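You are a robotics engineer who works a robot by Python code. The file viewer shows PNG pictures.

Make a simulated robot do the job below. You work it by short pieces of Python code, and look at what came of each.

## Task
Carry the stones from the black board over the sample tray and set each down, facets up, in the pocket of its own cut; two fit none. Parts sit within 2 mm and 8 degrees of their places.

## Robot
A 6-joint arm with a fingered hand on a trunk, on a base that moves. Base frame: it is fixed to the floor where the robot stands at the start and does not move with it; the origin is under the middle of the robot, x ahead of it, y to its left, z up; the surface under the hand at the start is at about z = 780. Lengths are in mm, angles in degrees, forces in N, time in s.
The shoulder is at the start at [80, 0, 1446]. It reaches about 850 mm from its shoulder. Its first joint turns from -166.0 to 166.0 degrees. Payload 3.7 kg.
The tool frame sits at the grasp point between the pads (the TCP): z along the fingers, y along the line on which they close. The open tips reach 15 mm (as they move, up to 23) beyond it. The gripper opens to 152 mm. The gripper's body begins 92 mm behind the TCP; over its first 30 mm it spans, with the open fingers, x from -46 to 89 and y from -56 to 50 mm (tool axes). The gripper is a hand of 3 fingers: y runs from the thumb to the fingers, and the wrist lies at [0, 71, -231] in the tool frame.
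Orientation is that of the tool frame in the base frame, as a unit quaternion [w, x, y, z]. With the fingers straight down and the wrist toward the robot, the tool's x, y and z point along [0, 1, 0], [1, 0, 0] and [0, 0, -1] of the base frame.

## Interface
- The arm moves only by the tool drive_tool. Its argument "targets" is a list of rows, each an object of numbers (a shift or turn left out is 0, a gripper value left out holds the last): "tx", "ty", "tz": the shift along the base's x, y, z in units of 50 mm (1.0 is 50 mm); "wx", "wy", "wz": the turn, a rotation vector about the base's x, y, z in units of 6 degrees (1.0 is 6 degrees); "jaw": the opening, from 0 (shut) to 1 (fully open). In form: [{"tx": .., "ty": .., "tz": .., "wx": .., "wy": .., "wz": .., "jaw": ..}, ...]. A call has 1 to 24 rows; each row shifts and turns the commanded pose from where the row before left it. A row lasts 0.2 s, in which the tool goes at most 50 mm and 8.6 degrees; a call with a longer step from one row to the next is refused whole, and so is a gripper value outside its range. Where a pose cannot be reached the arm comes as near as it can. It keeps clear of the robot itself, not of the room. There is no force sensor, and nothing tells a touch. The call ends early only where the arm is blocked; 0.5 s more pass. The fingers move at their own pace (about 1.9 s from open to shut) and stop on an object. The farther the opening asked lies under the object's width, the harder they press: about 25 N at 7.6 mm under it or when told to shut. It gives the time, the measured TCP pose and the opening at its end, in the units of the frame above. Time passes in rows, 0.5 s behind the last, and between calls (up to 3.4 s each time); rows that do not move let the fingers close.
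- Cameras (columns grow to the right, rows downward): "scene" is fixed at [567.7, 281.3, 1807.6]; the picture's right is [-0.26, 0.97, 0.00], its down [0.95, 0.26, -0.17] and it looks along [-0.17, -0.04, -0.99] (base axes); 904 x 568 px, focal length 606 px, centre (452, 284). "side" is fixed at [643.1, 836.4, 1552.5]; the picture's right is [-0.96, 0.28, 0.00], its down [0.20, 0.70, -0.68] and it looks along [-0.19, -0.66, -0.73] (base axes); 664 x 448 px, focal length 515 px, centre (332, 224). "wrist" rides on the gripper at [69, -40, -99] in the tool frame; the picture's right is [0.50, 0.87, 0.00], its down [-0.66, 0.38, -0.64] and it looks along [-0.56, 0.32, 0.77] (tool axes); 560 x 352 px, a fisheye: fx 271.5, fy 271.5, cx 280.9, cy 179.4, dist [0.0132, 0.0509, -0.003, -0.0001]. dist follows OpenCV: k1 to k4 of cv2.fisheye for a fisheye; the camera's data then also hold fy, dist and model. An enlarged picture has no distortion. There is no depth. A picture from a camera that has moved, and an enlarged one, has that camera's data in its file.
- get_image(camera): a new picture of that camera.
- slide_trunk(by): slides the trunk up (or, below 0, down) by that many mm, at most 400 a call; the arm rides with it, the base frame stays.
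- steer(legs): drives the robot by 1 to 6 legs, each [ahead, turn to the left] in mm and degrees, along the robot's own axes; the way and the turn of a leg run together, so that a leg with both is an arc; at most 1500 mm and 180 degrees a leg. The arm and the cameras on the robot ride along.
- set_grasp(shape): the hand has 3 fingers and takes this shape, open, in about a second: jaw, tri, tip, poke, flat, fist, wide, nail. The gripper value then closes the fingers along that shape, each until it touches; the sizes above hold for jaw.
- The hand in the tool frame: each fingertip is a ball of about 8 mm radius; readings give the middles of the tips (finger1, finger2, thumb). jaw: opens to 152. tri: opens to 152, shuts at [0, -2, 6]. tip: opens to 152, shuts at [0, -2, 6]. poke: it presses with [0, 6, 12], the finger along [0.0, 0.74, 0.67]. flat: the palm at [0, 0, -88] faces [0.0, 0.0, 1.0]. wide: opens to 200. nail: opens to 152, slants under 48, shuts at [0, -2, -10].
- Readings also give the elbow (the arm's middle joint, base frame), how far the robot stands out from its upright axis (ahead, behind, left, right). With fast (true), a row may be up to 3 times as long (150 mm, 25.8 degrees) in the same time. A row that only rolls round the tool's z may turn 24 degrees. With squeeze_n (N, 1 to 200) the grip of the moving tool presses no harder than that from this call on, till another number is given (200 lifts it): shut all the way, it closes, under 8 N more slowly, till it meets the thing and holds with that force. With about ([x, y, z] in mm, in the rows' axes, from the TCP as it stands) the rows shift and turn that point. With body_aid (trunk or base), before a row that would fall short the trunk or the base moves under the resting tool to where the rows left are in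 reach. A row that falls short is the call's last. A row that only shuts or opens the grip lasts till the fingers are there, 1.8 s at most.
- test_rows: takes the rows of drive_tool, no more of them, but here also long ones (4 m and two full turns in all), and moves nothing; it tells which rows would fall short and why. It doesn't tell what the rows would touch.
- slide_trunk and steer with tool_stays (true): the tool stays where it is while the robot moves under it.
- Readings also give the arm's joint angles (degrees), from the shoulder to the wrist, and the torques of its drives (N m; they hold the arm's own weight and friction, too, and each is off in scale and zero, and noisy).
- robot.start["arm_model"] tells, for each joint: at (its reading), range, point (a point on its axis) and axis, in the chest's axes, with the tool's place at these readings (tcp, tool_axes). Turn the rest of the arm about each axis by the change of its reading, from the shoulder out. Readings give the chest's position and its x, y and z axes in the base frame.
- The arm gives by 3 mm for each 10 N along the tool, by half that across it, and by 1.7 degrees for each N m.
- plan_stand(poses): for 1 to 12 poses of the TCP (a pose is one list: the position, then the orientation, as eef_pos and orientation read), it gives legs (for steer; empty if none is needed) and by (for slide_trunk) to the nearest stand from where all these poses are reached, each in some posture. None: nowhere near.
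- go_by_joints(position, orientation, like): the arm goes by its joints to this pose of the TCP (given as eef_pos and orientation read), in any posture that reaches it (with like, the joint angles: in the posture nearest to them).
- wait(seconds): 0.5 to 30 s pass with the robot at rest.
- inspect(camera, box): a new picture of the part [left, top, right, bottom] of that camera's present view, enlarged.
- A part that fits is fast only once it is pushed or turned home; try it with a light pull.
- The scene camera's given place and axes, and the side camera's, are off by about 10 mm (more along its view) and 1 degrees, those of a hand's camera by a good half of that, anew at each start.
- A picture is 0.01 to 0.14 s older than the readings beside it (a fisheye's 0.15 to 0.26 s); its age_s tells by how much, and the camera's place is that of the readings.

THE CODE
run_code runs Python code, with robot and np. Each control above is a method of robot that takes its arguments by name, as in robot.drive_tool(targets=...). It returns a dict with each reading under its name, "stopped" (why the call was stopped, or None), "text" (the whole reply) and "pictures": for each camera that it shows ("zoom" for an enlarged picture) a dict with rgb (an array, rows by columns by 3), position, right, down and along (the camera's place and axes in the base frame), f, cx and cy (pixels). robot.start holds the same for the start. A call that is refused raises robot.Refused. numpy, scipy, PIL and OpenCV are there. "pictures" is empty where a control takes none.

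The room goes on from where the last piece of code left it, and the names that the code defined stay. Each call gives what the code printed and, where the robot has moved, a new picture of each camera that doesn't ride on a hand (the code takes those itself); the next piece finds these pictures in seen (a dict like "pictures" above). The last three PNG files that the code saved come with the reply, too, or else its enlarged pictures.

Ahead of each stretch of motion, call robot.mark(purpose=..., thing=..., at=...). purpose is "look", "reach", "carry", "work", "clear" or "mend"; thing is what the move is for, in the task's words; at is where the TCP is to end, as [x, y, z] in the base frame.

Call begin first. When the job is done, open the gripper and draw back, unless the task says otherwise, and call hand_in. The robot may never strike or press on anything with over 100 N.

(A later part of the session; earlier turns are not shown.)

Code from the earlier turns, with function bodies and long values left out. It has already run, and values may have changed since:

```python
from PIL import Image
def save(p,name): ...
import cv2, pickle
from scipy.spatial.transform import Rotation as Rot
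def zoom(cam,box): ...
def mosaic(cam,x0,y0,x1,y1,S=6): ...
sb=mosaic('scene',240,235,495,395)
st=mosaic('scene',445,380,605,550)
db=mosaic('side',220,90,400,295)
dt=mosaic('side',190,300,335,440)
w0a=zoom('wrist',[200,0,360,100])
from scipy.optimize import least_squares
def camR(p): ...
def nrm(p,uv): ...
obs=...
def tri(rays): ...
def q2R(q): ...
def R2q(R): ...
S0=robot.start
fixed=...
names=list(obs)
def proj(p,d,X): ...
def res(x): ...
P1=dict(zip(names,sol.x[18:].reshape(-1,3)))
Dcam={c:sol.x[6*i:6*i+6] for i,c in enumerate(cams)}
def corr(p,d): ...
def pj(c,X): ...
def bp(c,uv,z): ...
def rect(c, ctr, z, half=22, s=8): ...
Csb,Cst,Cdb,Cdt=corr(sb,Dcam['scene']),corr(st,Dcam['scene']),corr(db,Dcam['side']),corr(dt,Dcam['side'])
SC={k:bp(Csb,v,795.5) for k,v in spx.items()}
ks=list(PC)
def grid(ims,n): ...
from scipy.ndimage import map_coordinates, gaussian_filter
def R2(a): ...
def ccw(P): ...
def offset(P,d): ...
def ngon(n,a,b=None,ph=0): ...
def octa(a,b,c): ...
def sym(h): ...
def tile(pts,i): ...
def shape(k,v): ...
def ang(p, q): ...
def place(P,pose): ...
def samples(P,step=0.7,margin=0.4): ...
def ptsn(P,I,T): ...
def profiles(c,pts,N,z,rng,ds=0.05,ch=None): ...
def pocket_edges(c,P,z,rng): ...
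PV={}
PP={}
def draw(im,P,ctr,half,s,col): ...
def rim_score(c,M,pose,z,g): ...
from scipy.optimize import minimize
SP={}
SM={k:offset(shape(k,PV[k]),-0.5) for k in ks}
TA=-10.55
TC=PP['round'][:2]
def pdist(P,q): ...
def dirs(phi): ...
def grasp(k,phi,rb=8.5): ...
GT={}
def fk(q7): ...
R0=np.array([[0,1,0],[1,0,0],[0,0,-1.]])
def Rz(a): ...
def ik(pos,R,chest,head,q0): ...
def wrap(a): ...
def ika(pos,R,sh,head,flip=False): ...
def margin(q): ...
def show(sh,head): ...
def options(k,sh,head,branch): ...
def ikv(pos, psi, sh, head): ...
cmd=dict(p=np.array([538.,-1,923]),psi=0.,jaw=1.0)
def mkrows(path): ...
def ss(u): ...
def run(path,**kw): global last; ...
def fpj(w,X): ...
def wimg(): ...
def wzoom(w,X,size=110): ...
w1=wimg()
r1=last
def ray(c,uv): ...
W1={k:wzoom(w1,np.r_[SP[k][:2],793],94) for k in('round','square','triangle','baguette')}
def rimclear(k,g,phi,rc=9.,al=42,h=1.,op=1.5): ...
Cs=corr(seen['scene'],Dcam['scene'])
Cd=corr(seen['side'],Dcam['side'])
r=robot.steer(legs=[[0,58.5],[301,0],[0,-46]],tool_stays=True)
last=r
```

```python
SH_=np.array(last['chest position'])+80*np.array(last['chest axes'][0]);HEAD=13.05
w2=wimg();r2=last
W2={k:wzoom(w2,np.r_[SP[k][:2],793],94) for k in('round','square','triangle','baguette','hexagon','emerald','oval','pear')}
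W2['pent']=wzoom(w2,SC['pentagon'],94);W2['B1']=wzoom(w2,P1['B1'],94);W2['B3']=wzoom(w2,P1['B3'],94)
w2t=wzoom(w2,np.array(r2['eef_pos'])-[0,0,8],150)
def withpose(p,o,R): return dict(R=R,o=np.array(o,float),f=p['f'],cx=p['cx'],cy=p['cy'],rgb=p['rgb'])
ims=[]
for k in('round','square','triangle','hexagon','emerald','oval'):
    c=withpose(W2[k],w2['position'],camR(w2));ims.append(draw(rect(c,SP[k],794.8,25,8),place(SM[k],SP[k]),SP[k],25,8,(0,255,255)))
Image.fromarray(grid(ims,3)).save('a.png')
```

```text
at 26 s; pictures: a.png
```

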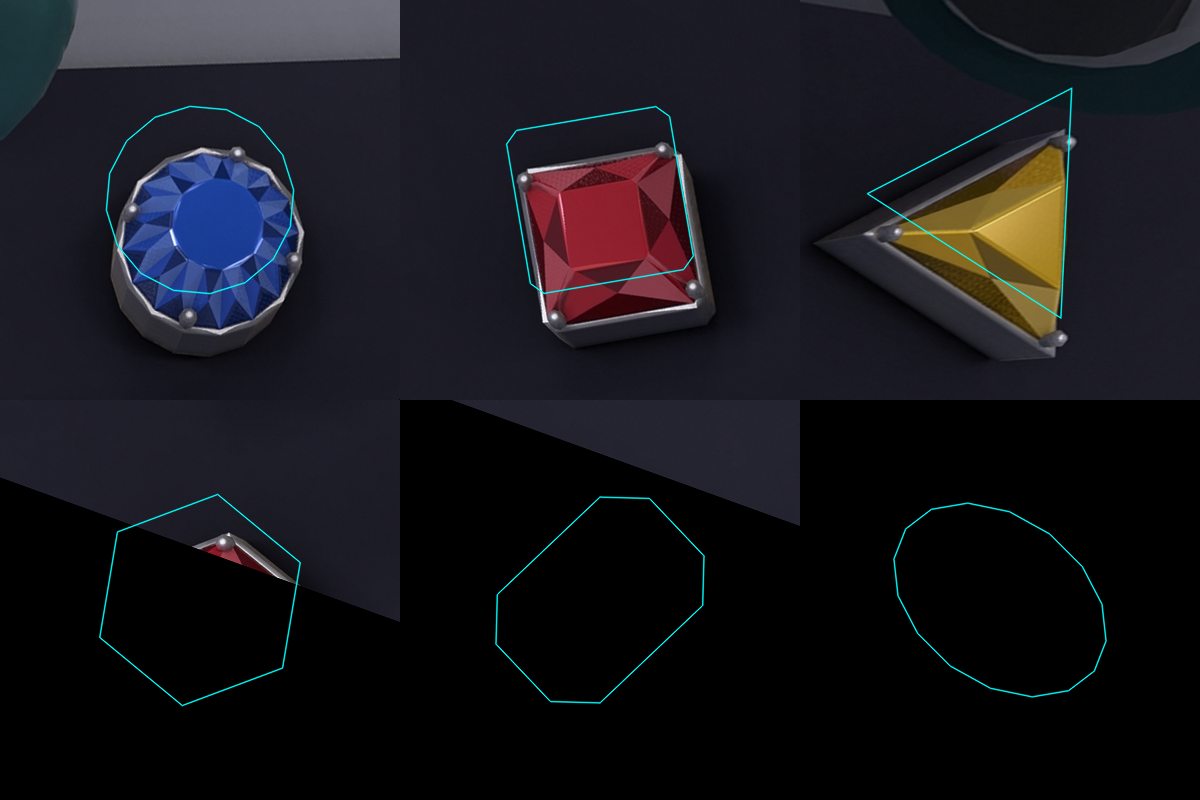

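```python
prpx=dict(oval=[(88,118),(250,128),(303,282),(140,273)],baguette=[(506,82),(741,215),(692,305),(455,173)],
pear=[(849,146),(918,125),(995,118),(1052,133),(1089,169),(1101,217),(1085,261),(1043,290),(990,292),(938,264),(886,209)],
emerald=[(199,484),(313,549),(191,716),(78,652)],round=[(627,494),(697,626),(565,697),(494,566)],hexagon=[(1014,482),(1105,558),(1088,676),(976,718),(884,644),(901,525)],
triangle=[(275,880),(263,1128),(57,993)],marquise=[(528,915),(592,888),(670,1008),(651,1124),(553,1055)],square=[(889,933),(1060,895),(1099,1068),(928,1103)])
ZP=796.25
PR={}
for i,k in enumerate(ks):
    xy=tile(prpx[k],i)+SC[k][:2];PR[k]=bp(Csb,pj(Csb,np.c_[xy,np.full(len(xy),795.5)]),ZP)
PR['pent']=bp(Csb,np.array([(1022,456),(1059,494),(1033,540),(980,531),(973,479)]),ZP)
PR['rhomb']=bp(Csb,np.array([(1209,715),(1271,745),(1221,793),(1160,763)]),ZP)
PS=16
def patch(c,X,half=3.2):
    v=X-c['o'];v/=np.linalg.norm(v);a=np.cross(c['R'][:,1],v);a/=np.linalg.norm(a);b=np.cross(v,a)
    g=(np.arange(int(2*half*PS)+1)-int(half*PS))/PS;A,B=np.meshgrid(g,g)
    uv=pj(c,X+A[...,None]*a+B[...,None]*b).astype(np.float32)
    return cv2.remap(c['rgb'],uv[...,0],uv[...,1],cv2.INTER_CUBIC),a,b,g
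def find_prong(c,X,rng=1.2,rad=1.0):
    im,a,b,g=patch(c,X,rng+2.0);f=np.sqrt(im.astype(np.float32)+5)
    gx=cv2.Sobel(cv2.GaussianBlur(f,(0,0),1.0),cv2.CV_32F,1,0)/8;gy=cv2.Sobel(cv2.GaussianBlur(f,(0,0),1.0),cv2.CV_32F,0,1)/8
    n=len(g);sc=np.zeros((n,n),np.float32)
    for t in np.arange(32)*np.pi/16:
        e=np.sqrt(np.linalg.norm(gx*np.cos(t)+gy*np.sin(t),axis=2)+1e-6)
        M=np.float32([[1,0,-rad*PS*np.cos(t)],[0,1,-rad*PS*np.sin(t)]]);sc+=cv2.warpAffine(e,M,(n,n))/32
    mn=f.min(2);blob=cv2.GaussianBlur(mn,(0,0),0.4*PS)-cv2.GaussianBlur(mn,(0,0),0.9*PS)
    sc=cv2.GaussianBlur(sc,(0,0),1)+0.12*blob
    A,B=np.meshgrid(g,g);sc[np.hypot(A,B)>rng]=-9;i,j=np.unravel_index(sc.argmax(),sc.shape)
    Xn=X+g[j]*a+g[i]*b
    vis=np.ascontiguousarray(im.copy());cv2.circle(vis,(int(j),int(i)),int(rad*PS),(0,255,0),1)
    return pj(c,Xn),float(sc[i,j]),float(blob[i,j]),cv2.resize(vis,(100,100))
def inside(c,X,m=8):
    u=pj(c,X);return m<u[0]<c['rgb'].shape[1]-m and m<u[1]<c['rgb'].shape[0]-m
O={};vis=[]
for k in PR:
    for i,X in enumerate(PR[k]):
        for cam,c,p in(('scene',Csb,sb),('side',Cdb,db)):
            uv,s,bl,v=find_prong(c,X,0.5 if cam=='scene' else 0.9,0.8 if k=='pear' else 1.0);vis.append(v)
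            O.setdefault((k,i),[]).append((cam,nrm(p,uv),p['f']))
Image.fromarray(grid(vis,14)).save('a.png')
# coarse wrist poses from the round stone's offset, then prongs
vis=[];WO={}
for nm,w,W in(('w1',w1,W1),('w2',w2,W2)):
    for k in('round','square','triangle','pent'):
        best=None
        c0=withpose(W[k],w['position'],camR(w));g=cv2.GaussianBlur(W[k]['rgb'].min(2).astype(np.float32),(0,0),2.5)
        for dx in np.arange(-8,8,.25):
            for dy in np.arange(-8,8,.25):
                uv=pj(c0,PR[k]+[dx,dy,0]);s=np.sort(map_coordinates(g,[uv[:,1],uv[:,0]],order=1))[:3].sum()
                if best is None or s>best[0]: best=(s,dx,dy)
        print(nm,k,best)
        for i,X in enumerate(PR[k]):
            uv,s,bl,v=find_prong(c0,X+[best[1],best[2],0],1.2);vis.append(v);O[k,i].append((nm,nrm(W[k],uv),W[k]['f']))
Image.fromarray(grid(vis,8)).save('b.png')
```

```text
w1 round (np.float32(355.59314), np.float64(2.0), np.float64(5.0))
w1 square (np.float32(303.71152), np.float64(-1.0), np.float64(4.75))
w1 triangle (np.float32(296.65448), np.float64(6.5), np.float64(0.5))
w1 pent (np.float32(284.2001), np.float64(4.25), np.float64(1.75))
w2 round (np.float32(419.86987), np.float64(5.0), np.float64(1.5))
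w2 square (np.float32(420.6588), np.float64(4.5), np.float64(1.5))
w2 triangle (np.float32(301.71182), np.float64(5.0), np.float64(-0.25))
w2 pent (np.float32(385.72797), np.float64(4.75), np.float64(0.75))
at 26 s; pictures: a.png, b.png
```

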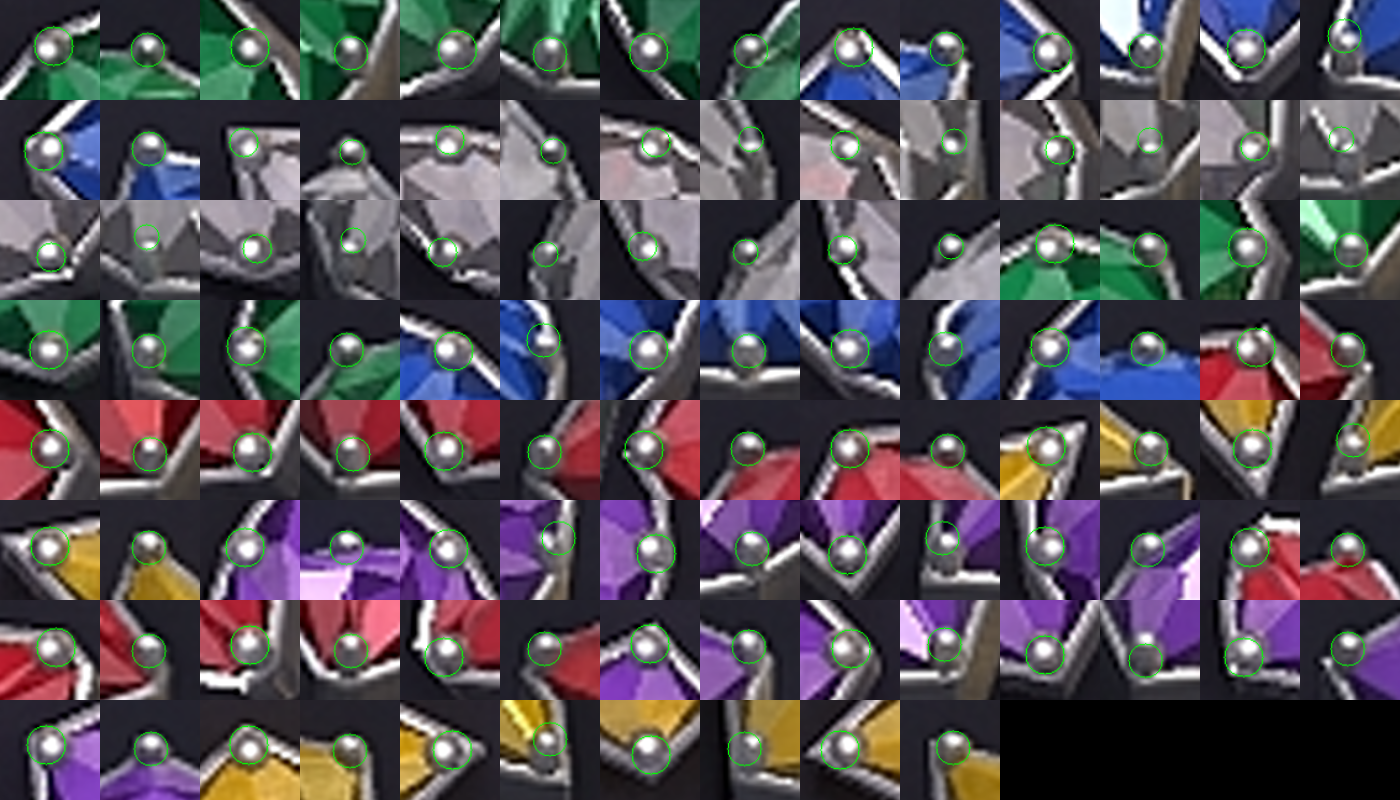

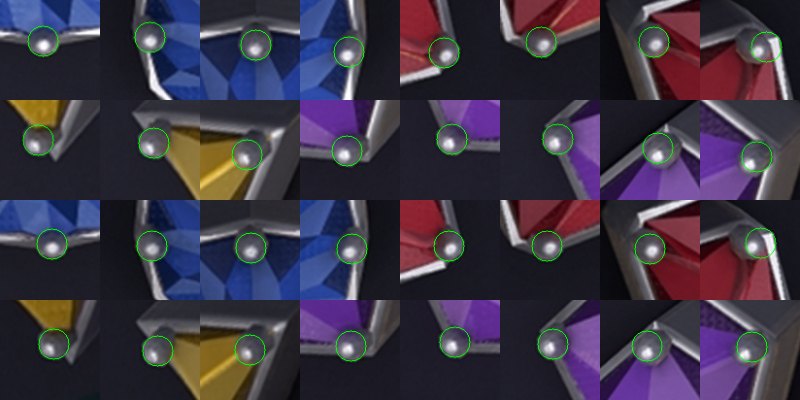

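```python
# add start-pose wrist observations and corner points
c0=corr(w0a,Dcam['w0']);vis=[]
for k in('pear','hexagon','oval'):
    for i,X in enumerate(PR[k]):
        if inside(c0,X):
            uv,s,bl,v=find_prong(c0,X,0.9,0.8 if k=='pear' else 1.0);vis.append(v);O[k,i].append(('w0',nrm(w0a,uv),w0a['f']))
for n_ in names:
    if n_[0] in 'BUPT': O[n_]=[(c,nrm(p,uv),p['f']) for c,p,uv in obs[n_]]
O['B1'].append(('w1',nrm(W1['B1'],(760-560,903-560)),W1['B1']['f']));O['B3'].append(('w1',nrm(W1['B3'],(1298-1120,961-560)),W1['B3']['f']))
O['T1'].append(('w1',nrm(W1['B3'],(1255-1120,1043-560)),W1['B3']['f']/20))
keys=list(O);XK=np.array([PR[k[0]][k[1]] if isinstance(k,tuple) else P1[k] for k in keys])
grp=np.array([1 if isinstance(k,tuple) else {'B':0,'U':0,'P':2,'T':3}[k[0]] for k in keys])
HE0_t=np.array([69.3,-40.0,-99.0]);HE0_R=q2R(S0['orientation']).T@camR(w0a)
HE0_R=Rot.from_matrix([HE0_R,q2R(r1['orientation']).T@camR(w1),q2R(r2['orientation']).T@camR(w2)]).mean().as_matrix()
def toolpose(r,w):
    R=Rot.from_matrix([q2R(r['orientation']),camR(w)@HE0_R.T]).mean().as_matrix()
    return (np.array(r['eef_pos'])+w['position']-R@HE0_t)/2,R
TP=dict(w0=toolpose(S0,w0a),w1=toolpose(r1,w1),w2=toolpose(r2,w2));print({k:v[0] for k,v in TP.items()})
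rv=lambda d:Rot.from_rotvec(np.radians(d)).as_matrix()
cn=['scene','side','w0','w1','w2']
OI=[(ki,cn.index(c),u[0],u[1],f) for ki,k in enumerate(keys) for c,u,f in O[k]];OI=np.array(OI);oi=OI[:,0].astype(int);oc=OI[:,1].astype(int)
def cams_(x):
    C=[(sb['position']+x[0:3],rv(x[3:6])@camR(sb)),(db['position']+x[6:9],rv(x[9:12])@camR(db))]
    t=HE0_t+x[12:15];Rh=rv(x[15:18])@HE0_R
    for j,n_ in enumerate(cn[2:]):
        d=x[18+6*j:24+6*j];p,R=TP[n_];R=rv(d[3:])@R;C.append((p+d[:3]+R@t,R@Rh))
    return C
def res2(x):
    C=cams_(x);zg=x[36:40];X=np.c_[x[40:].reshape(-1,2),zg[grp]]
    o=np.array([c[0] for c in C])[oc];R=np.array([c[1] for c in C])[oc];v=np.einsum('ni,nij->nj',X[oi]-o,R)
    e=(v[:,:2]/v[:,2:]-OI[:,2:4]);sig=np.maximum(0.2/v[:,2],0.6/OI[:,4])
    r=list((e/sig[:,None]).ravel())
    for c,p,uv,Xf in fixed:
        o,R=C[cn.index(c)];v=(Xf-o)@R;r+=list((v[:2]/v[2]-nrm(p,uv))*v[2]/2.5)
    sg=np.r_[[8,8,10,.8,.8,.8]*2,[4,4,4,.5,.5,.5],[1,1,.7,.2,.2,.2]*2,[5,5,.7,.2,.2,.4]]
    return np.r_[r,x[:36]/sg]
x0=np.r_[Dcam['scene'],Dcam['side'],np.zeros(24),785,796.25,796.9,807.8,XK[:,:2].ravel()]
s2=least_squares(res2,x0);s2=least_squares(res2,s2.x,loss='soft_l1');x=s2.x
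print(x[:36].reshape(6,6),x[36:40]);rr=res2(x)[:2*len(OI)].reshape(-1,2)
for j,c in enumerate(cn): print(c,np.sqrt((rr[oc==j]**2).mean()).round(2),(oc==j).sum())
HEt=HE0_t+x[12:15];HER=rv(x[15:18])@HE0_R
ct=withpose(w2t,HEt,HER);im=np.ascontiguousarray(w2t['rgb'].copy())
for t in r2['fingertips']:
    u=pj(ct,np.array(t));d=np.linalg.norm(np.array(t)-HEt)
    for rad in(8,10): cv2.circle(im,(int(u[0]),int(u[1])),int(ct['f']*rad/d),(255,255,0),1)
Image.fromarray(cv2.resize(im,None,fx=1.6,fy=1.6)).save('a.png')
```

```text
{'w0': array([537.87,  -1.05, 923.09]), 'w1': array([398.88, 116.9 , 861.69]), 'w2': array([401.13, 116.78, 862.25])}
[[ -3.45  -4.03   9.26   0.22   0.61   0.14]
 [ -7.49 -12.29 -14.94   0.23  -0.3   -0.31]
 [ -0.14   1.98  -3.86   0.29  -0.54   0.03]
 [  0.3   -0.46  -0.18  -0.05  -0.16  -0.33]
 [  0.62  -0.29   0.45   0.07  -0.17   2.08]
 [ -3.83   2.92  -0.12   0.06  -0.    -0.16]] [788.84 800.08 800.61 811.52]
scene 0.67 71
side 1.1 71
w0 0.79 17
w1 1.07 19
w2 0.26 16
at 26 s; pictures: a.png
```

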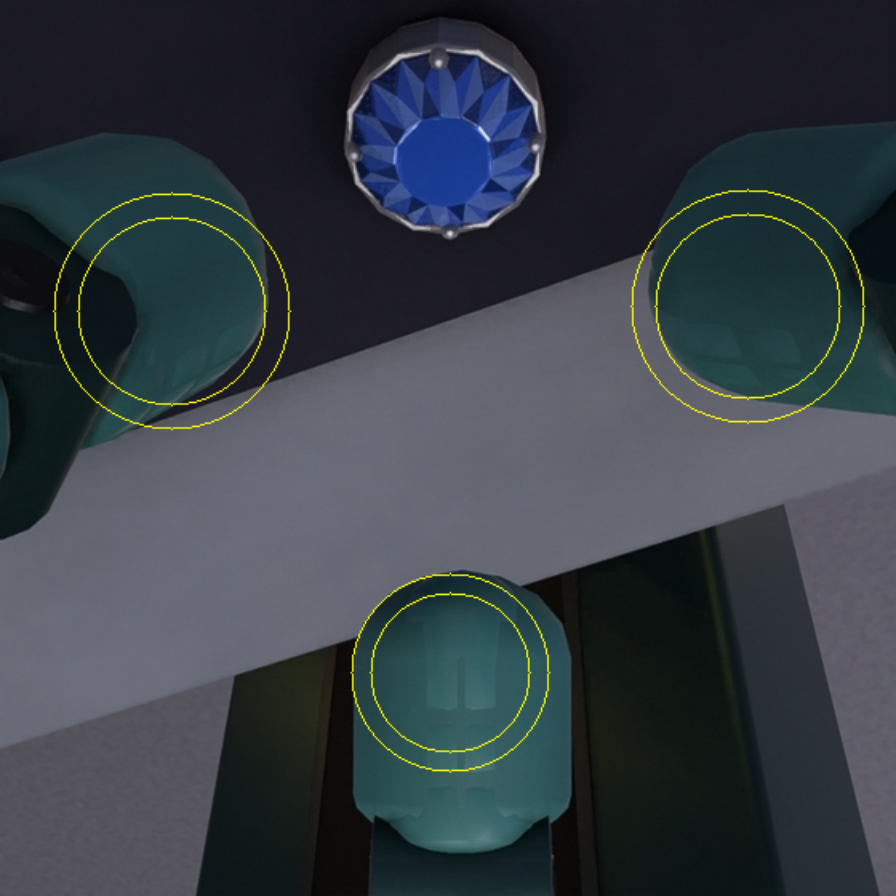

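```python
d2=zoom('side',[300,135,410.67,209.67])
def teal(im):
    f=cv2.GaussianBlur(im.astype(np.float32),(0,0),0.8);return (f[...,1]-f[...,0])/(f[...,1]+f[...,0]+12)
def sil(p,polys,thr=0.12,step=5):
    t=teal(p['rgb']);m=((t>thr)&(p['rgb'][...,2]<1.35*p['rgb'][...,1].astype(float)+3)).astype(np.uint8)
    m=cv2.morphologyEx(m,cv2.MORPH_OPEN,np.ones((3,3),np.uint8))
    cs,_=cv2.findContours(m,cv2.RETR_LIST,cv2.CHAIN_APPROX_NONE);P=np.vstack([c[:,0] for c in cs if len(c)>100]).astype(float)
    return [P[(P[:,0]>b[0])&(P[:,0]<b[2])&(P[:,1]>b[1])&(P[:,1]<b[3])][::step] for b in polys]
SIL=[('w2',w2t,2,sil(w2t,[(55,60,200,265)])[0]),('w2',w2t,0,sil(w2t,[(380,60,545,275)])[0]),('w2',w2t,1,sil(w2t,[(200,330,380,480)])[0])]
im=w2t['rgb'].copy()
for s in SIL:
    for u in s[3]: cv2.circle(im,(int(u[0]),int(u[1])),1,(255,0,0),-1)
Image.fromarray(im).save('a.png');Image.fromarray(cv2.resize(d2['rgb'],None,fx=2,fy=2,interpolation=cv2.INTER_CUBIC)).save('b.png')
```

```text
at 26 s; pictures: a.png, b.png
```

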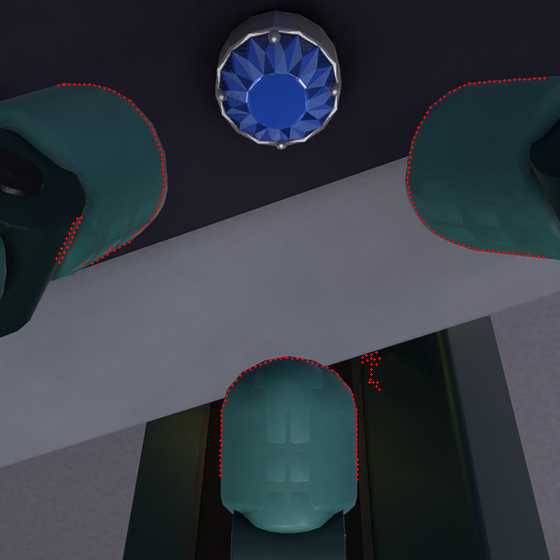

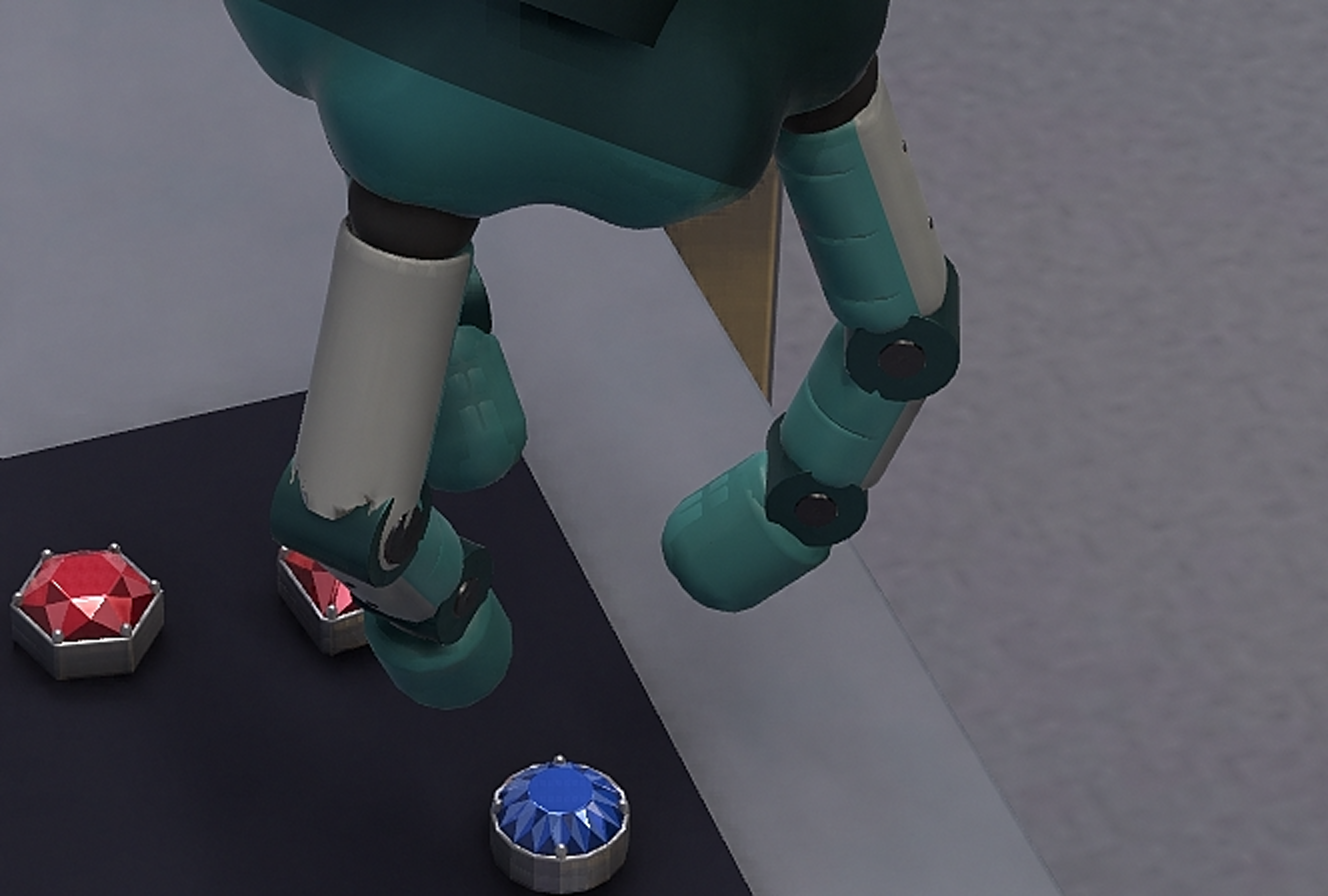

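```python
s_=SIL[0][3];s0=s_[~((s_[:,0]<88)&(s_[:,1]>200))];s_=SIL[2][3];s1_=s_[~((s_[:,0]>359.5)|((s_[:,0]>345)&(s_[:,1]<372)))]
h2=lambda L:(np.array(L,float)+.5)/2-.5
SIL2=[('w2',w2t,2,s0[::2]),('w2',w2t,0,SIL[1][3][::2]),('w2',w2t,1,s1_[::2]),
('side',d2,1,h2([(735,464),(700,486),(675,507),(663,535),(666,562),(680,585),(705,604),(735,612),(760,603),(795,582)])),
('side',d2,2,h2([(380,665),(398,688),(420,703),(447,709),(475,704),(497,685),(510,655)])),
('side',d2,0,h2([(515,375),(526,420),(523,450),(505,478),(480,489),(455,491),(432,484)]))]
FD=np.array([[.866,.5,0],[-.866,.5,0],[0,-1,0]])
def linkpts(fi,fp,rad=27.6):
    a,b,rc,e,al=fp[:5];d=FD[fi];z=np.array([0,0,1.]);ax=-d*np.sin(np.radians(al))+z*np.cos(np.radians(al));la=np.cross(z,d);th=np.cross(la,ax)
    c=d*rad+z*5.8+th*fp[5];t=np.arange(16)*np.pi/8
    ring=np.outer(np.cos(t),la)*(a-rc)+np.outer(np.sin(t),th)*(b-rc)
    return np.vstack([c+ax*(e-rc)+ring,c-ax*18+ring])
def silres(o,R,p,fi,uv,fp,tp,tR):
    Q=linkpts(fi,fp)@tR.T+tp;out=[]
    D=np.c_[nrm(p,uv),np.ones(len(uv))]@R.T;D/=np.linalg.norm(D,axis=1)[:,None];V=Q-o
    t=np.arange(90)*2*np.pi/90
    A=np.cross(D,[0.3,0.5,0.1]);A/=np.linalg.norm(A,axis=1)[:,None];B=np.cross(D,A)
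    N=A[:,None,:]*np.cos(t)[None,:,None]+B[:,None,:]*np.sin(t)[None,:,None]
    return (N@V.T).min(2).max(1)-fp[2]
def res3(x,full=False):
    fp=x[-6:];x=x[:-6]
    C=cams_(x);zg=x[36:40];X=np.c_[x[40:].reshape(-1,2),zg[grp]]
    o=np.array([c[0] for c in C])[oc];R=np.array([c[1] for c in C])[oc];v=np.einsum('ni,nij->nj',X[oi]-o,R)
    e=(v[:,:2]/v[:,2:]-OI[:,2:4]);sig=np.maximum(0.2/v[:,2],0.6/OI[:,4])
    r=list((e/sig[:,None]).ravel())
    for c,p,uv,Xf in fixed:
        o,R=C[cn.index(c)];v=(Xf-o)@R;r+=list((v[:2]/v[2]-nrm(p,uv))*v[2]/2.5)
    d=x[30:36];tp,tR=TP['w2'][0]+d[:3],rv(d[3:])@TP['w2'][1];sr=[]
    for c,p,fi,uv in SIL2:
        o,R=C[cn.index(c)];sr.append(silres(o,R,p,fi,uv,fp,tp,tR));r+=list(sr[-1]/0.5)
    if full: return sr
    sg=np.r_[[8,8,10,.8,.8,.8]*2,[4,4,4,.5,.5,.5],[1,1,.7,.2,.2,.2],[3,3,2,.5,.5,3],[5,5,.7,.2,.2,.4]]
    return np.r_[r,x[:36]/sg,(fp-[10.5,10,7,8.5,40,0])/[1,1,2,.5,5,1]]
s3=least_squares(res3,np.r_[s2.x,10.5,10,7,8.5,40,0],loss='soft_l1',diff_step=None,max_nfev=40);x=s3.x
print(x[:36].reshape(6,6),x[36:40],x[-6:]);rr=res3(x)[:2*len(OI)].reshape(-1,2)
for j,c in enumerate(cn): print(c,np.sqrt((rr[oc==j]**2).mean()).round(2),(oc==j).sum())
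print([(s.mean().round(2),s.std().round(2)) for s in res3(x,True)])
print('lowest visual point',linkpts(0,x[-6:])[:,2].max()+x[-4])
```

```text
[[ -4.12  -4.72   9.88   0.25   0.55   0.14]
 [ -7.15 -11.52 -14.61   0.25  -0.32  -0.32]
 [ -3.96   3.49  -2.25  -0.15  -0.3    0.46]
 [ -1.93   1.76   0.02   0.07  -0.     0.01]
 [  4.55  -2.29   0.75   0.51  -0.42   2.51]
 [  0.27   0.78   0.22   0.51  -0.04   0.27]] [787.25 798.5  799.15 810.08] [10.35 10.51  9.29  7.81 40.73  1.17]
scene 0.69 71
side 1.1 71
w0 0.75 17
w1 1.07 19
w2 0.28 16
[(np.float64(0.04), np.float64(0.31)), (np.float64(-0.09), np.float64(0.2)), (np.float64(0.04), np.float64(0.14)), (np.float64(0.35), np.float64(0.51)), (np.float64(-0.49), np.float64(0.72)), (np.float64(-0.01), np.float64(0.14))]
lowest visual point 15.52578318500808
at 26 s; pictures: none, as the robot has not moved
```

```python
C=cams_(x[:-6]);FP=x[-6:].copy();HEt=HE0_t+x[12:15];HER=rv(x[15:18])@HE0_R
ZB,ZP,ZT,ZR=x[36:40];XY=dict(zip(keys,x[40:-6].reshape(-1,2)))
Dcam['scene']=x[0:6].copy();Dcam['side']=x[6:12].copy()
Csb_old,Cst_old=Csb,Cst
Csb,Cst,Cdb,Cdt=corr(sb,Dcam['scene']),corr(st,Dcam['scene']),corr(db,Dcam['side']),corr(dt,Dcam['side'])
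PR={k:np.array([np.r_[XY[k,i],ZP] for i in range(len(PR[k]))]) for k in PR}
ZG=ZP-1.45;ZI=ZT-1.0
for k in ks:
    c=bp(Cst,pj(Cst_old,np.r_[PP[k][:2],795.9]),ZI);xx=np.r_[c[:2],PP[k][2],PV[k]]
    for rng in(1.0,0.6,0.5):
        I,T,Q,wt=pocket_edges(Cst,place(shape(k,xx[3:]),xx[:3]),ZI,rng)
        def f(x_):
            pts,N=ptsn(place(shape(k,x_[3:]),x_[:3]),I,T);return np.r_[np.sum((Q-pts)*N,1),0.03*(x_[3:]-PV[k])]
        xx=least_squares(f,xx,loss='soft_l1',f_scale=0.1).x
    PP[k]=xx[:3];PV[k]=xx[3:];SM[k]=offset(shape(k,PV[k]),-0.5)
    c=bp(Csb,pj(Csb_old,np.r_[SP[k][:2],794.8]),ZG);x0_=np.r_[c[:2],SP[k][2]]
    g=gaussian_filter(np.sqrt(sb['rgb'].min(2).astype(float)),0.7);Mr=offset(SM[k],-0.15)
    so=minimize(lambda x_:-rim_score(Csb,Mr,x_,ZG,g),x0_,method='Nelder-Mead',options=dict(initial_simplex=x0_+np.vstack([np.zeros(3),np.diag([.2,.2,1])])))
    SP[k]=so.x;print(k,'stone',SP[k],'pocket',PP[k],PV[k]);print('    prongs',((PR[k][:,:2]-SP[k][:2])@R2(SP[k][2])).round(1).tolist())
TC=PP['round'][:2];TA=np.degrees(np.arctan2(*(PP['marquise'][:2]-PP['baguette'][:2])[::-1]));print(TA)
# pocket depth from the side camera: far wall of the baguette, hexagon
for k,edge in(('hexagon',None),('square',None),('triangle',None)):
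    P=place(shape(k,PV[k]),PP[k]);I,T=samples(P,0.5,2);pts,N=ptsn(P,I,T);v=(Cdt['o'][:2]-PP[k][:2]);v/=np.linalg.norm(v);m=N@v<-0.7
    zs=np.arange(ZT+2,ZT-8,-.5);prof=[]
    for z in zs:
        uv=pj(Cdt,np.c_[pts[m],np.full(m.sum(),z)]);prof.append([map_coordinates(dt['rgb'][...,ch].astype(float),[uv[:,1],uv[:,0]],order=1).mean() for ch in(0,2)])
    print(k,' '.join('%.1f:%d/%d'%(z-ZT,*p) for z,p in zip(zs,prof)))
```

```text
oval stone [517.86  89.36  52.45] pocket [570.74 382.79 -40.87] [15.27 10.84]
    prongs [[-13.5, 0.1], [-0.1, 9.1], [13.7, 0.2], [-0.1, -9.3]]
baguette stone [415.99 191.61  59.8 ] pocket [581.04 436.94  79.24] [15.28  6.89  1.23]
    prongs [[-13.6, 5.3], [13.5, 5.4], [13.2, -5.0], [-13.6, -5.3]]
pear stone [ 525.18   39.03 -111.05] pocket [590.93 490.76  34.23] [ 18.56  11.1    5.95   3.55   9.55  -2.95  10.32  -8.67   7.87 -12.08   2.89]
    prongs [[16.3, -0.1], [10.6, -4.7], [3.2, -8.2], [-2.2, -8.6], [-7.5, -6.7], [-9.8, -2.2], [-10.5, 2.5], [-7.3, 6.5], [-2.4, 8.9], [3.6, 8.1], [10.5, 4.7]]
emerald stone [520.6  155.7  -46.46] pocket [624.85 372.49  19.26] [13.72  9.83  4.68]
    prongs [[-8.5, -8.2], [-12.1, 4.3], [8.3, 8.1], [12.1, -4.5]]
round stone [399.55 120.62 -17.35] pocket [635.17 426.65  11.42] [12.3]
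    prongs [[-10.6, -0.0], [-0.2, 10.6], [10.5, 0.0], [-0.0, -10.6]]
hexagon stone [463.    46.18  -9.26] pocket [645.48 480.79  79.24] [13.97]
    prongs [[-12.1, 0.2], [-6.0, 10.2], [5.9, 10.6], [12.1, -0.2], [6.1, -10.5], [-6.1, -10.4]]
triangle stone [446.57 246.07 -93.  ] pocket [679.01 362.18 -10.83] [17.65]
    prongs [[-6.9, -12.5], [-6.9, 12.1], [14.2, -0.2]]
marquise stone [404.5  252.77  22.03] pocket [689.18 416.31 -11.63] [16.25 11.1   4.76  4.14  8.01]
    prongs [[-10.3, -3.5], [-10.9, 3.6], [3.8, 6.6], [13.9, -0.2], [3.5, -6.4]]
square stone [416.5   52.87   9.55] pocket [699.67 470.5   34.22] [10.84  1.81]
    prongs [[-8.3, -9.1], [-9.2, 8.5], [8.3, 9.2], [9.1, -8.7]]
-10.79657326442367
hexagon 2.0:176/175 1.5:168/167 1.0:171/170 0.5:172/172 0.0:177/177 -0.5:175/175 -1.0:102/104 -1.5:36/40 -2.0:42/46 -2.5:45/51 -3.0:44/50 -3.5:44/50 -4.0:41/48 -4.5:28/37 -5.0:24/36 -5.5:26/40 -6.0:27/41 -6.5:28/43 -7.0:29/44 -7.5:31/46
square 2.0:206/205 1.5:187/186 1.0:192/191 0.5:193/191 0.0:194/193 -0.5:204/203 -1.0:158/158 -1.5:68/69 -2.0:59/60 -2.5:66/67 -3.0:65/67 -3.5:66/68 -4.0:68/72 -4.5:43/51 -5.0:27/38 -5.5:30/44 -6.0:31/46 -6.5:31/47 -7.0:32/48 -7.5:33/49
triangle 2.0:221/218 1.5:193/190 1.0:185/183 0.5:186/183 0.0:190/187 -0.5:199/198 -1.0:102/102 -1.5:59/60 -2.0:64/66 -2.5:64/66 -3.0:63/64 -3.5:64/67 -4.0:60/65 -4.5:31/41 -5.0:29/43 -5.5:32/47 -6.0:34/49 -6.5:37/53 -7.0:40/56 -7.5:42/59
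at 26 s; pictures: none, as the robot has not moved
```

```python
TA=-10.8
for k,a in dict(oval=-30,baguette=90,pear=45,emerald=30,round=22.5,hexagon=90,triangle=0,marquise=0,square=45).items(): PP[k][2]=TA+a
PV['marquise']=np.array([16.45,11.2,4.87,4.1,8.0]);SM['marquise']=offset(shape('marquise',PV['marquise']),-0.5)
mir=lambda L:[p for x_,y_ in L for p in([(x_,y_),(x_,-y_)] if y_ else [(x_,0)])]
PM=dict(oval=[(13.6,0),(-13.6,0),(0,9.2),(0,-9.2)],baguette=mir([(13.5,5.25),(-13.5,5.25)]),emerald=[(8.4,8.15),(-8.4,-8.15),(12.1,-4.4),(-12.1,4.4)],round=ngon(4,10.57),hexagon=ngon(6,12.1),triangle=ngon(3,14.1),
 square=[R2(90*i)@[8.3,9.15] for i in range(4)],marquise=mir([(13.9,0),(3.65,6.5),(-10.6,3.55)]),pear=mir([(16.3,0),(10.55,4.7),(3.4,8.15),(-2.3,8.75),(-7.4,6.6),(-10.2,2.35)]))
PM={k:np.array(v,float) for k,v in PM.items()}
for k in ks:
    so=least_squares(lambda p:np.array([(place(PM[k],p)-q)[np.linalg.norm(place(PM[k],SP[k])-q,axis=1).argmin()] for q in PR[k][:,:2]]).ravel(),SP[k],loss='soft_l1',f_scale=.2)
    print(k,so.x-SP[k]);SP[k]=so.x;PR[k]=np.c_[place(PM[k],SP[k]),np.full(len(PM[k]),ZP)]
HP=ZP-ZB;HG=ZG-ZB
onboard=set(PR)
def yaw_of(R): M=R@R0.T;return np.degrees(np.arctan2(M[1,0]-M[0,1],M[0,0]+M[1,1]))
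def tilt_of(R): return np.degrees([np.arcsin(R[1,2]),-np.arcsin(R[0,2])])
d=x[30:36];est=dict(p=TP['w2'][0]+d[:3],R=rv(d[3:])@TP['w2'][1])
cmd['p']=TP['w2'][0].copy();cmd['psi']=-140.0
off=dict(p=est['p']-cmd['p'],R=est['R']@(Rz(cmd['psi'])@R0).T)
def predict(): return cmd['p']+off['p'],off['R']@Rz(cmd['psi'])@R0
def camof(p,R): return p+R@HEt,R@HER
def wz(w,o,R,X,size=94):
    ww=dict(w);ww.update(position=o,right=R[:,0],down=R[:,1],along=R[:,2]);u=fpj(ww,X)
    if not(10<u[0]<550 and 10<u[1]<342): return None
    return wzoom(ww,X,size)
def occluded(c,X,r=2.0):
    im=patch(c,X,r)[0].astype(float);t=((im[...,1]-im[...,0])/(im[...,1]+im[...,0]+12)>0.12)&(im[...,2]>0.8*im[...,1])&(im[...,2]<1.25*im[...,1])
    return t.mean()>0.25
def loc_board(skip=(),show=True,rng0=5):
    w=wimg();p,R=predict();o,Rc=camof(p,R);Z={}
    for k in onboard:
        if k in skip: continue
        z=wz(w,o,Rc,PR[k].mean(0))
        if z is not None and z['f']>450: Z[k]=z
    gs={k:cv2.GaussianBlur(Z[k]['rgb'].min(2).astype(np.float32),(0,0),2.0) for k in Z};gs={k:g-cv2.GaussianBlur(g,(0,0),7) for k,g in gs.items()}
    best=None
    for dx in np.arange(-rng0,rng0+.1,.33):
        for dy in np.arange(-rng0,rng0+.1,.33):
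            s=0
            for k in Z:
                uv=pj(withpose(Z[k],o+[dx,dy,0],Rc),PR[k]);s+=np.clip(map_coordinates(gs[k],[uv[:,1],uv[:,0]],order=1),0,40).sum()
            if best is None or s>best[0]: best=(s,dx,dy)
    xx=np.r_[best[1],best[2],0,0,0,0]
    for rng in(1.8,0.9,0.6):
        o,Rc=camof(p+xx[:3],rv(xx[3:])@R);ob=[];vis=[]
        for k in Z:
            c=withpose(Z[k],o,Rc)
            for X in PR[k]:
                if inside(c,X,20) and not occluded(c,X):
                    uv,s,bl,v=find_prong(c,X,rng,0.8 if k=='pear' else 1.0)
                    if bl>0.35: ob.append((X,nrm(Z[k],uv)));vis.append(v)
        XS=np.array([a for a,b in ob]);U=np.array([b for a,b in ob])
        def f(xx):
            o,Rc=camof(p+xx[:3],rv(xx[3:])@R);v=(XS-o)@Rc
            return np.r_[((v[:,:2]/v[:,2:]-U)*v[:,2:]/0.15).ravel(),xx/[5,5,2,.3,.3,1]]
        so=least_squares(f,xx,loss='cauchy');xx=so.x
    est['p']=p+xx[:3];est['R']=rv(xx[3:])@R;off['p']=est['p']-cmd['p'];off['R']=est['R']@(Rz(cmd['psi'])@R0).T
    e=np.abs(so.fun[:-6])*0.15
    print('board fix:',list(Z),'n',len(ob),'med err %.2f'%np.median(e),'p90 %.2f'%np.percentile(e,90),'corr',xx,'tool',est['p'],'yaw %.2f'%yaw_of(est['R']),'tilt',tilt_of(est['R']),'off',off['p'])
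    if show: Image.fromarray(grid(vis,10)).save('pr.png')
    return w
w=loc_board()
def tocmd(p,psi):
    dpsi=yaw_of(off['R']@R0);a=psi-dpsi;return np.array(p,float)-off['p'],a
def line(p1,psi1,jaw,n,tail=1):
    p0,a0=cmd['p'],cmd['psi'];return [(p0+ss(i/n)*(p1-p0),a0+ss(i/n)*(psi1-a0),jaw) for i in range(1,n+1)]+[(p1,psi1,jaw)]*tail
ZGRIP=ZB+16.6
p1,a1=tocmd(np.r_[SP['round'][:2],ZGRIP],-140)
path=[];p0=cmd['p']
for i in range(1,7):
    u=i/6;path.append((np.r_[(p0+ss(u*1.6)*(p1-p0))[:2],p0[2]+ss(u)*(p1-p0)[2]],cmd['psi'],0.25))
path.append(path[-1])
robot.mark(purpose='reach',thing='round stone',at=[float(v) for v in p1])
run(path);w=loc_board(skip=('round',))
o,Rc=camof(est['p'],est['R']);zz=wz(w,o,Rc,est['p']-[0,0,8],150);save(zz,'a.png')
save(zoom('side',[310,165,390,225]),'b.png')
```

```text
oval [-0.03  0.01  0.14]
baguette [-0.12 -0.04  0.23]
pear [ 0.01 -0.   -0.29]
emerald [-0.09 -0.03 -0.06]
round [-0.1   0.03  0.32]
hexagon [-0.01 -0.01 -0.15]
triangle [-0.2  -0.1   0.06]
marquise [-0.    0.03 -0.37]
square [-0.04  0.02 -0.28]
board fix: ['marquise', 'pent', 'triangle', 'round', 'baguette', 'square'] n 19 med err 0.05 p90 0.16 corr [-0.04 -0.08  0.1   0.01 -0.04 -0.  ] tool [401.36 117.48 862.56] yaw -139.54 tilt [ 0.43 -0.05] off [0.23 0.7  0.31]
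t 27.5 stopped None pos [399.0, 119.0, 802.9] dpos [-0.21 -0.94 -0.64] drot [-0.1   0.05  0.2 ] grip 38.1 tips [[24.0, 13.9, 6.5], [-24.4, 13.3, 5.6], [0.5, -27.1, 5.2]] chest [154.9, 255.5, 1444.9]
board fix: ['marquise', 'pent', 'triangle', 'baguette', 'square'] n 13 med err 0.06 p90 0.19 corr [ 1.52 -0.1   1.09 -0.02 -0.    0.01] tool [400.97 120.54 804.94] yaw -139.53 tilt [ 0.41 -0.05] off [1.76 0.6  1.4 ]
at 28 s; pictures: scene, side, pr.png, a.png, b.png
```

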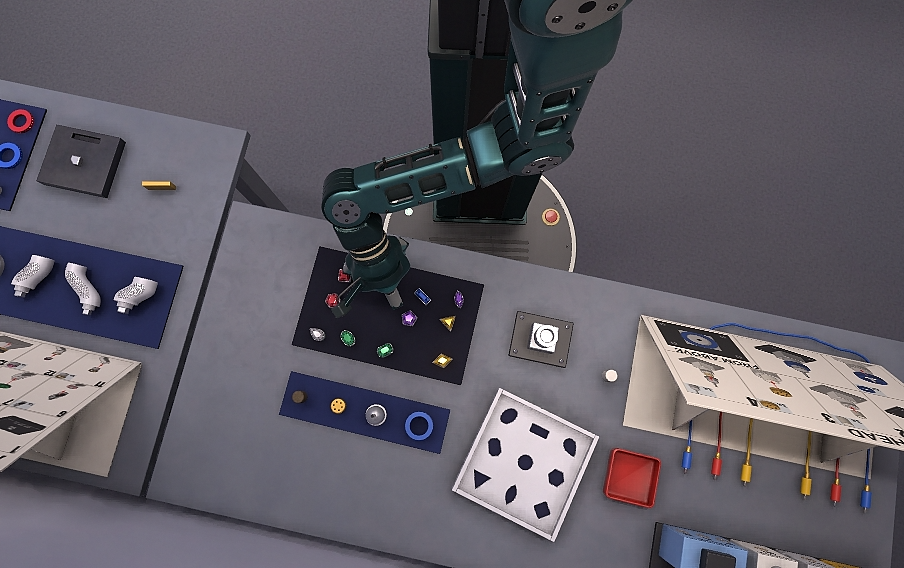

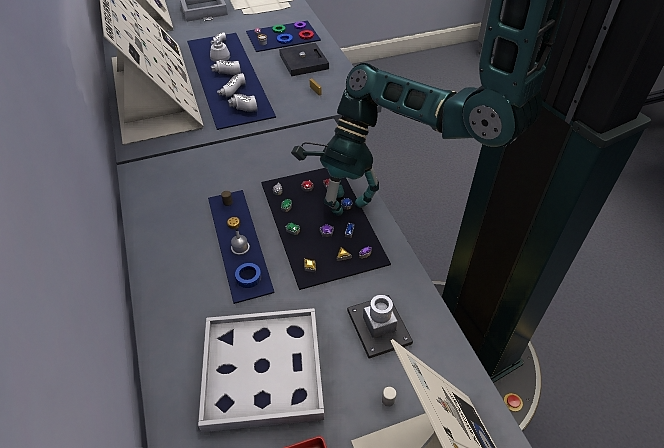

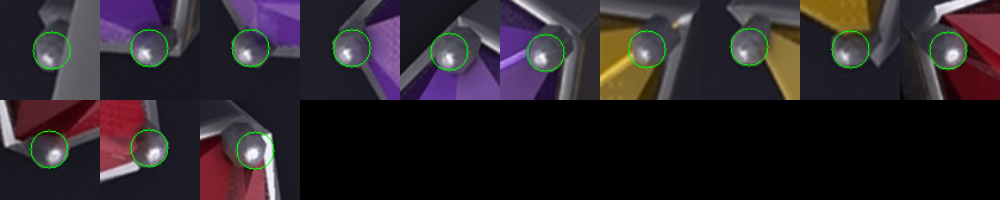

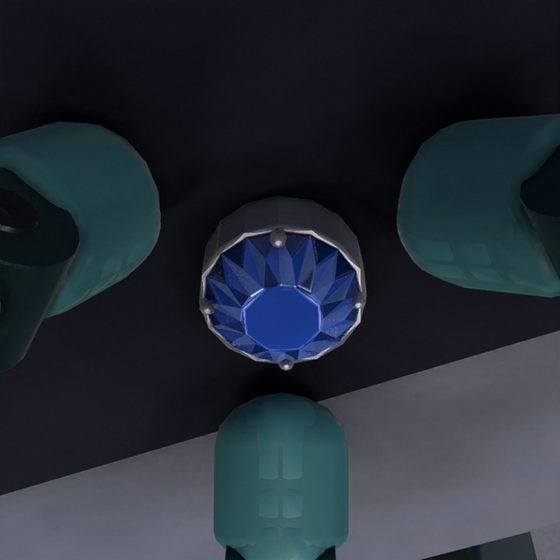

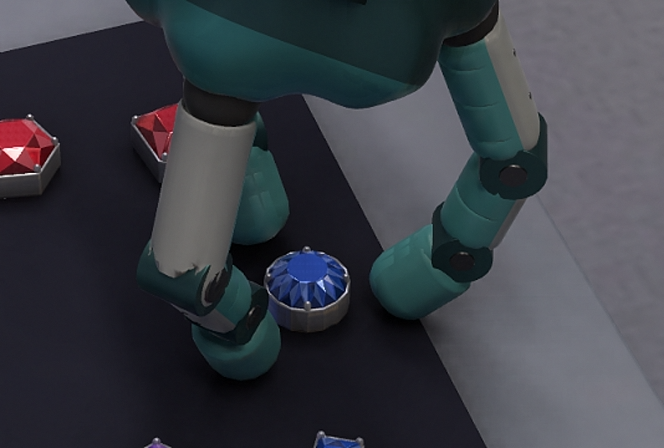

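```python
r3=last;w3=w;w3t=zz;d3=zoom('side',[310,165,390,225]);Image.fromarray(cv2.resize(d3['rgb'],None,fx=2,fy=2,interpolation=cv2.INTER_CUBIC)).save('b.png')
for rr_,ww in((S0,w0a),(r1,w1),(r2,w2),(r3,w3)):
    H=np.array(rr_['chest axes']).T;p,R,_=fk(np.array(rr_['joint angles']));print(np.array(rr_['chest position'])+H@p,rr_['eef_pos'],ww['position']-q2R(rr_['orientation'])@HE0_t,tilt_of(H@R),tilt_of(q2R(rr_['orientation'])),tilt_of(camR(ww)@HE0_R.T))
o,Rc=camof(est['p'],est['R']);W3={};vis=[]
for k in('pent','triangle','baguette','square','round','hexagon','rhomb','marquise'):
    z=wz(w3,o,Rc,PR[k].mean(0))
    if z is None: continue
    W3[k]=z;c=withpose(z,o,Rc)
    for i,X in enumerate(PR[k]):
        if inside(c,X,20) and not occluded(c,X) and k!='marquise':
            uv,s,bl,v=find_prong(c,X,0.7)
            if bl>0.35:
                j=np.linalg.norm(np.array([XY[k,j] for j in range(len(PR[k]))])-X[:2],axis=1).argmin();O[k,j].append(('w3',nrm(z,uv),z['f']));vis.append(v)
Image.fromarray(grid(vis,10)).save('pr.png')
S3=sil(w3t,[(55,100,200,295),(380,100,545,300),(200,370,380,510)])
im=w3t['rgb'].copy()
for s in S3:
    for u in s: cv2.circle(im,(int(u[0]),int(u[1])),1,(255,0,0),-1)
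Image.fromarray(im).save('a.png')
```

```text
[537.69  -0.96 922.63] [537.9, -1.0, 924.0] [537.84  -1.06 922.16] [-0.03 -0.01] [ 0.08 -0.08] [ 0.04 -0.06]
[397.97 116.13 860.64] [398.4, 116.6, 861.4] [399.38 117.26 861.98] [0.18 0.29] [0.14 0.31] [0.07 0.33]
[400.54 116.78 861.08] [402.2, 117.1, 862.1] [400.03 116.43 862.41] [0.05 0.03] [-0.1   0.05] [-0.08  0.02]
[400.03 119.05 802.44] [399.0, 119.0, 802.9] [399.13 119.63 802.41] [-0.02 -0.05] [-0.1   0.05] [0.03 0.09]
at 28 s; pictures: b.png, pr.png, a.png
```

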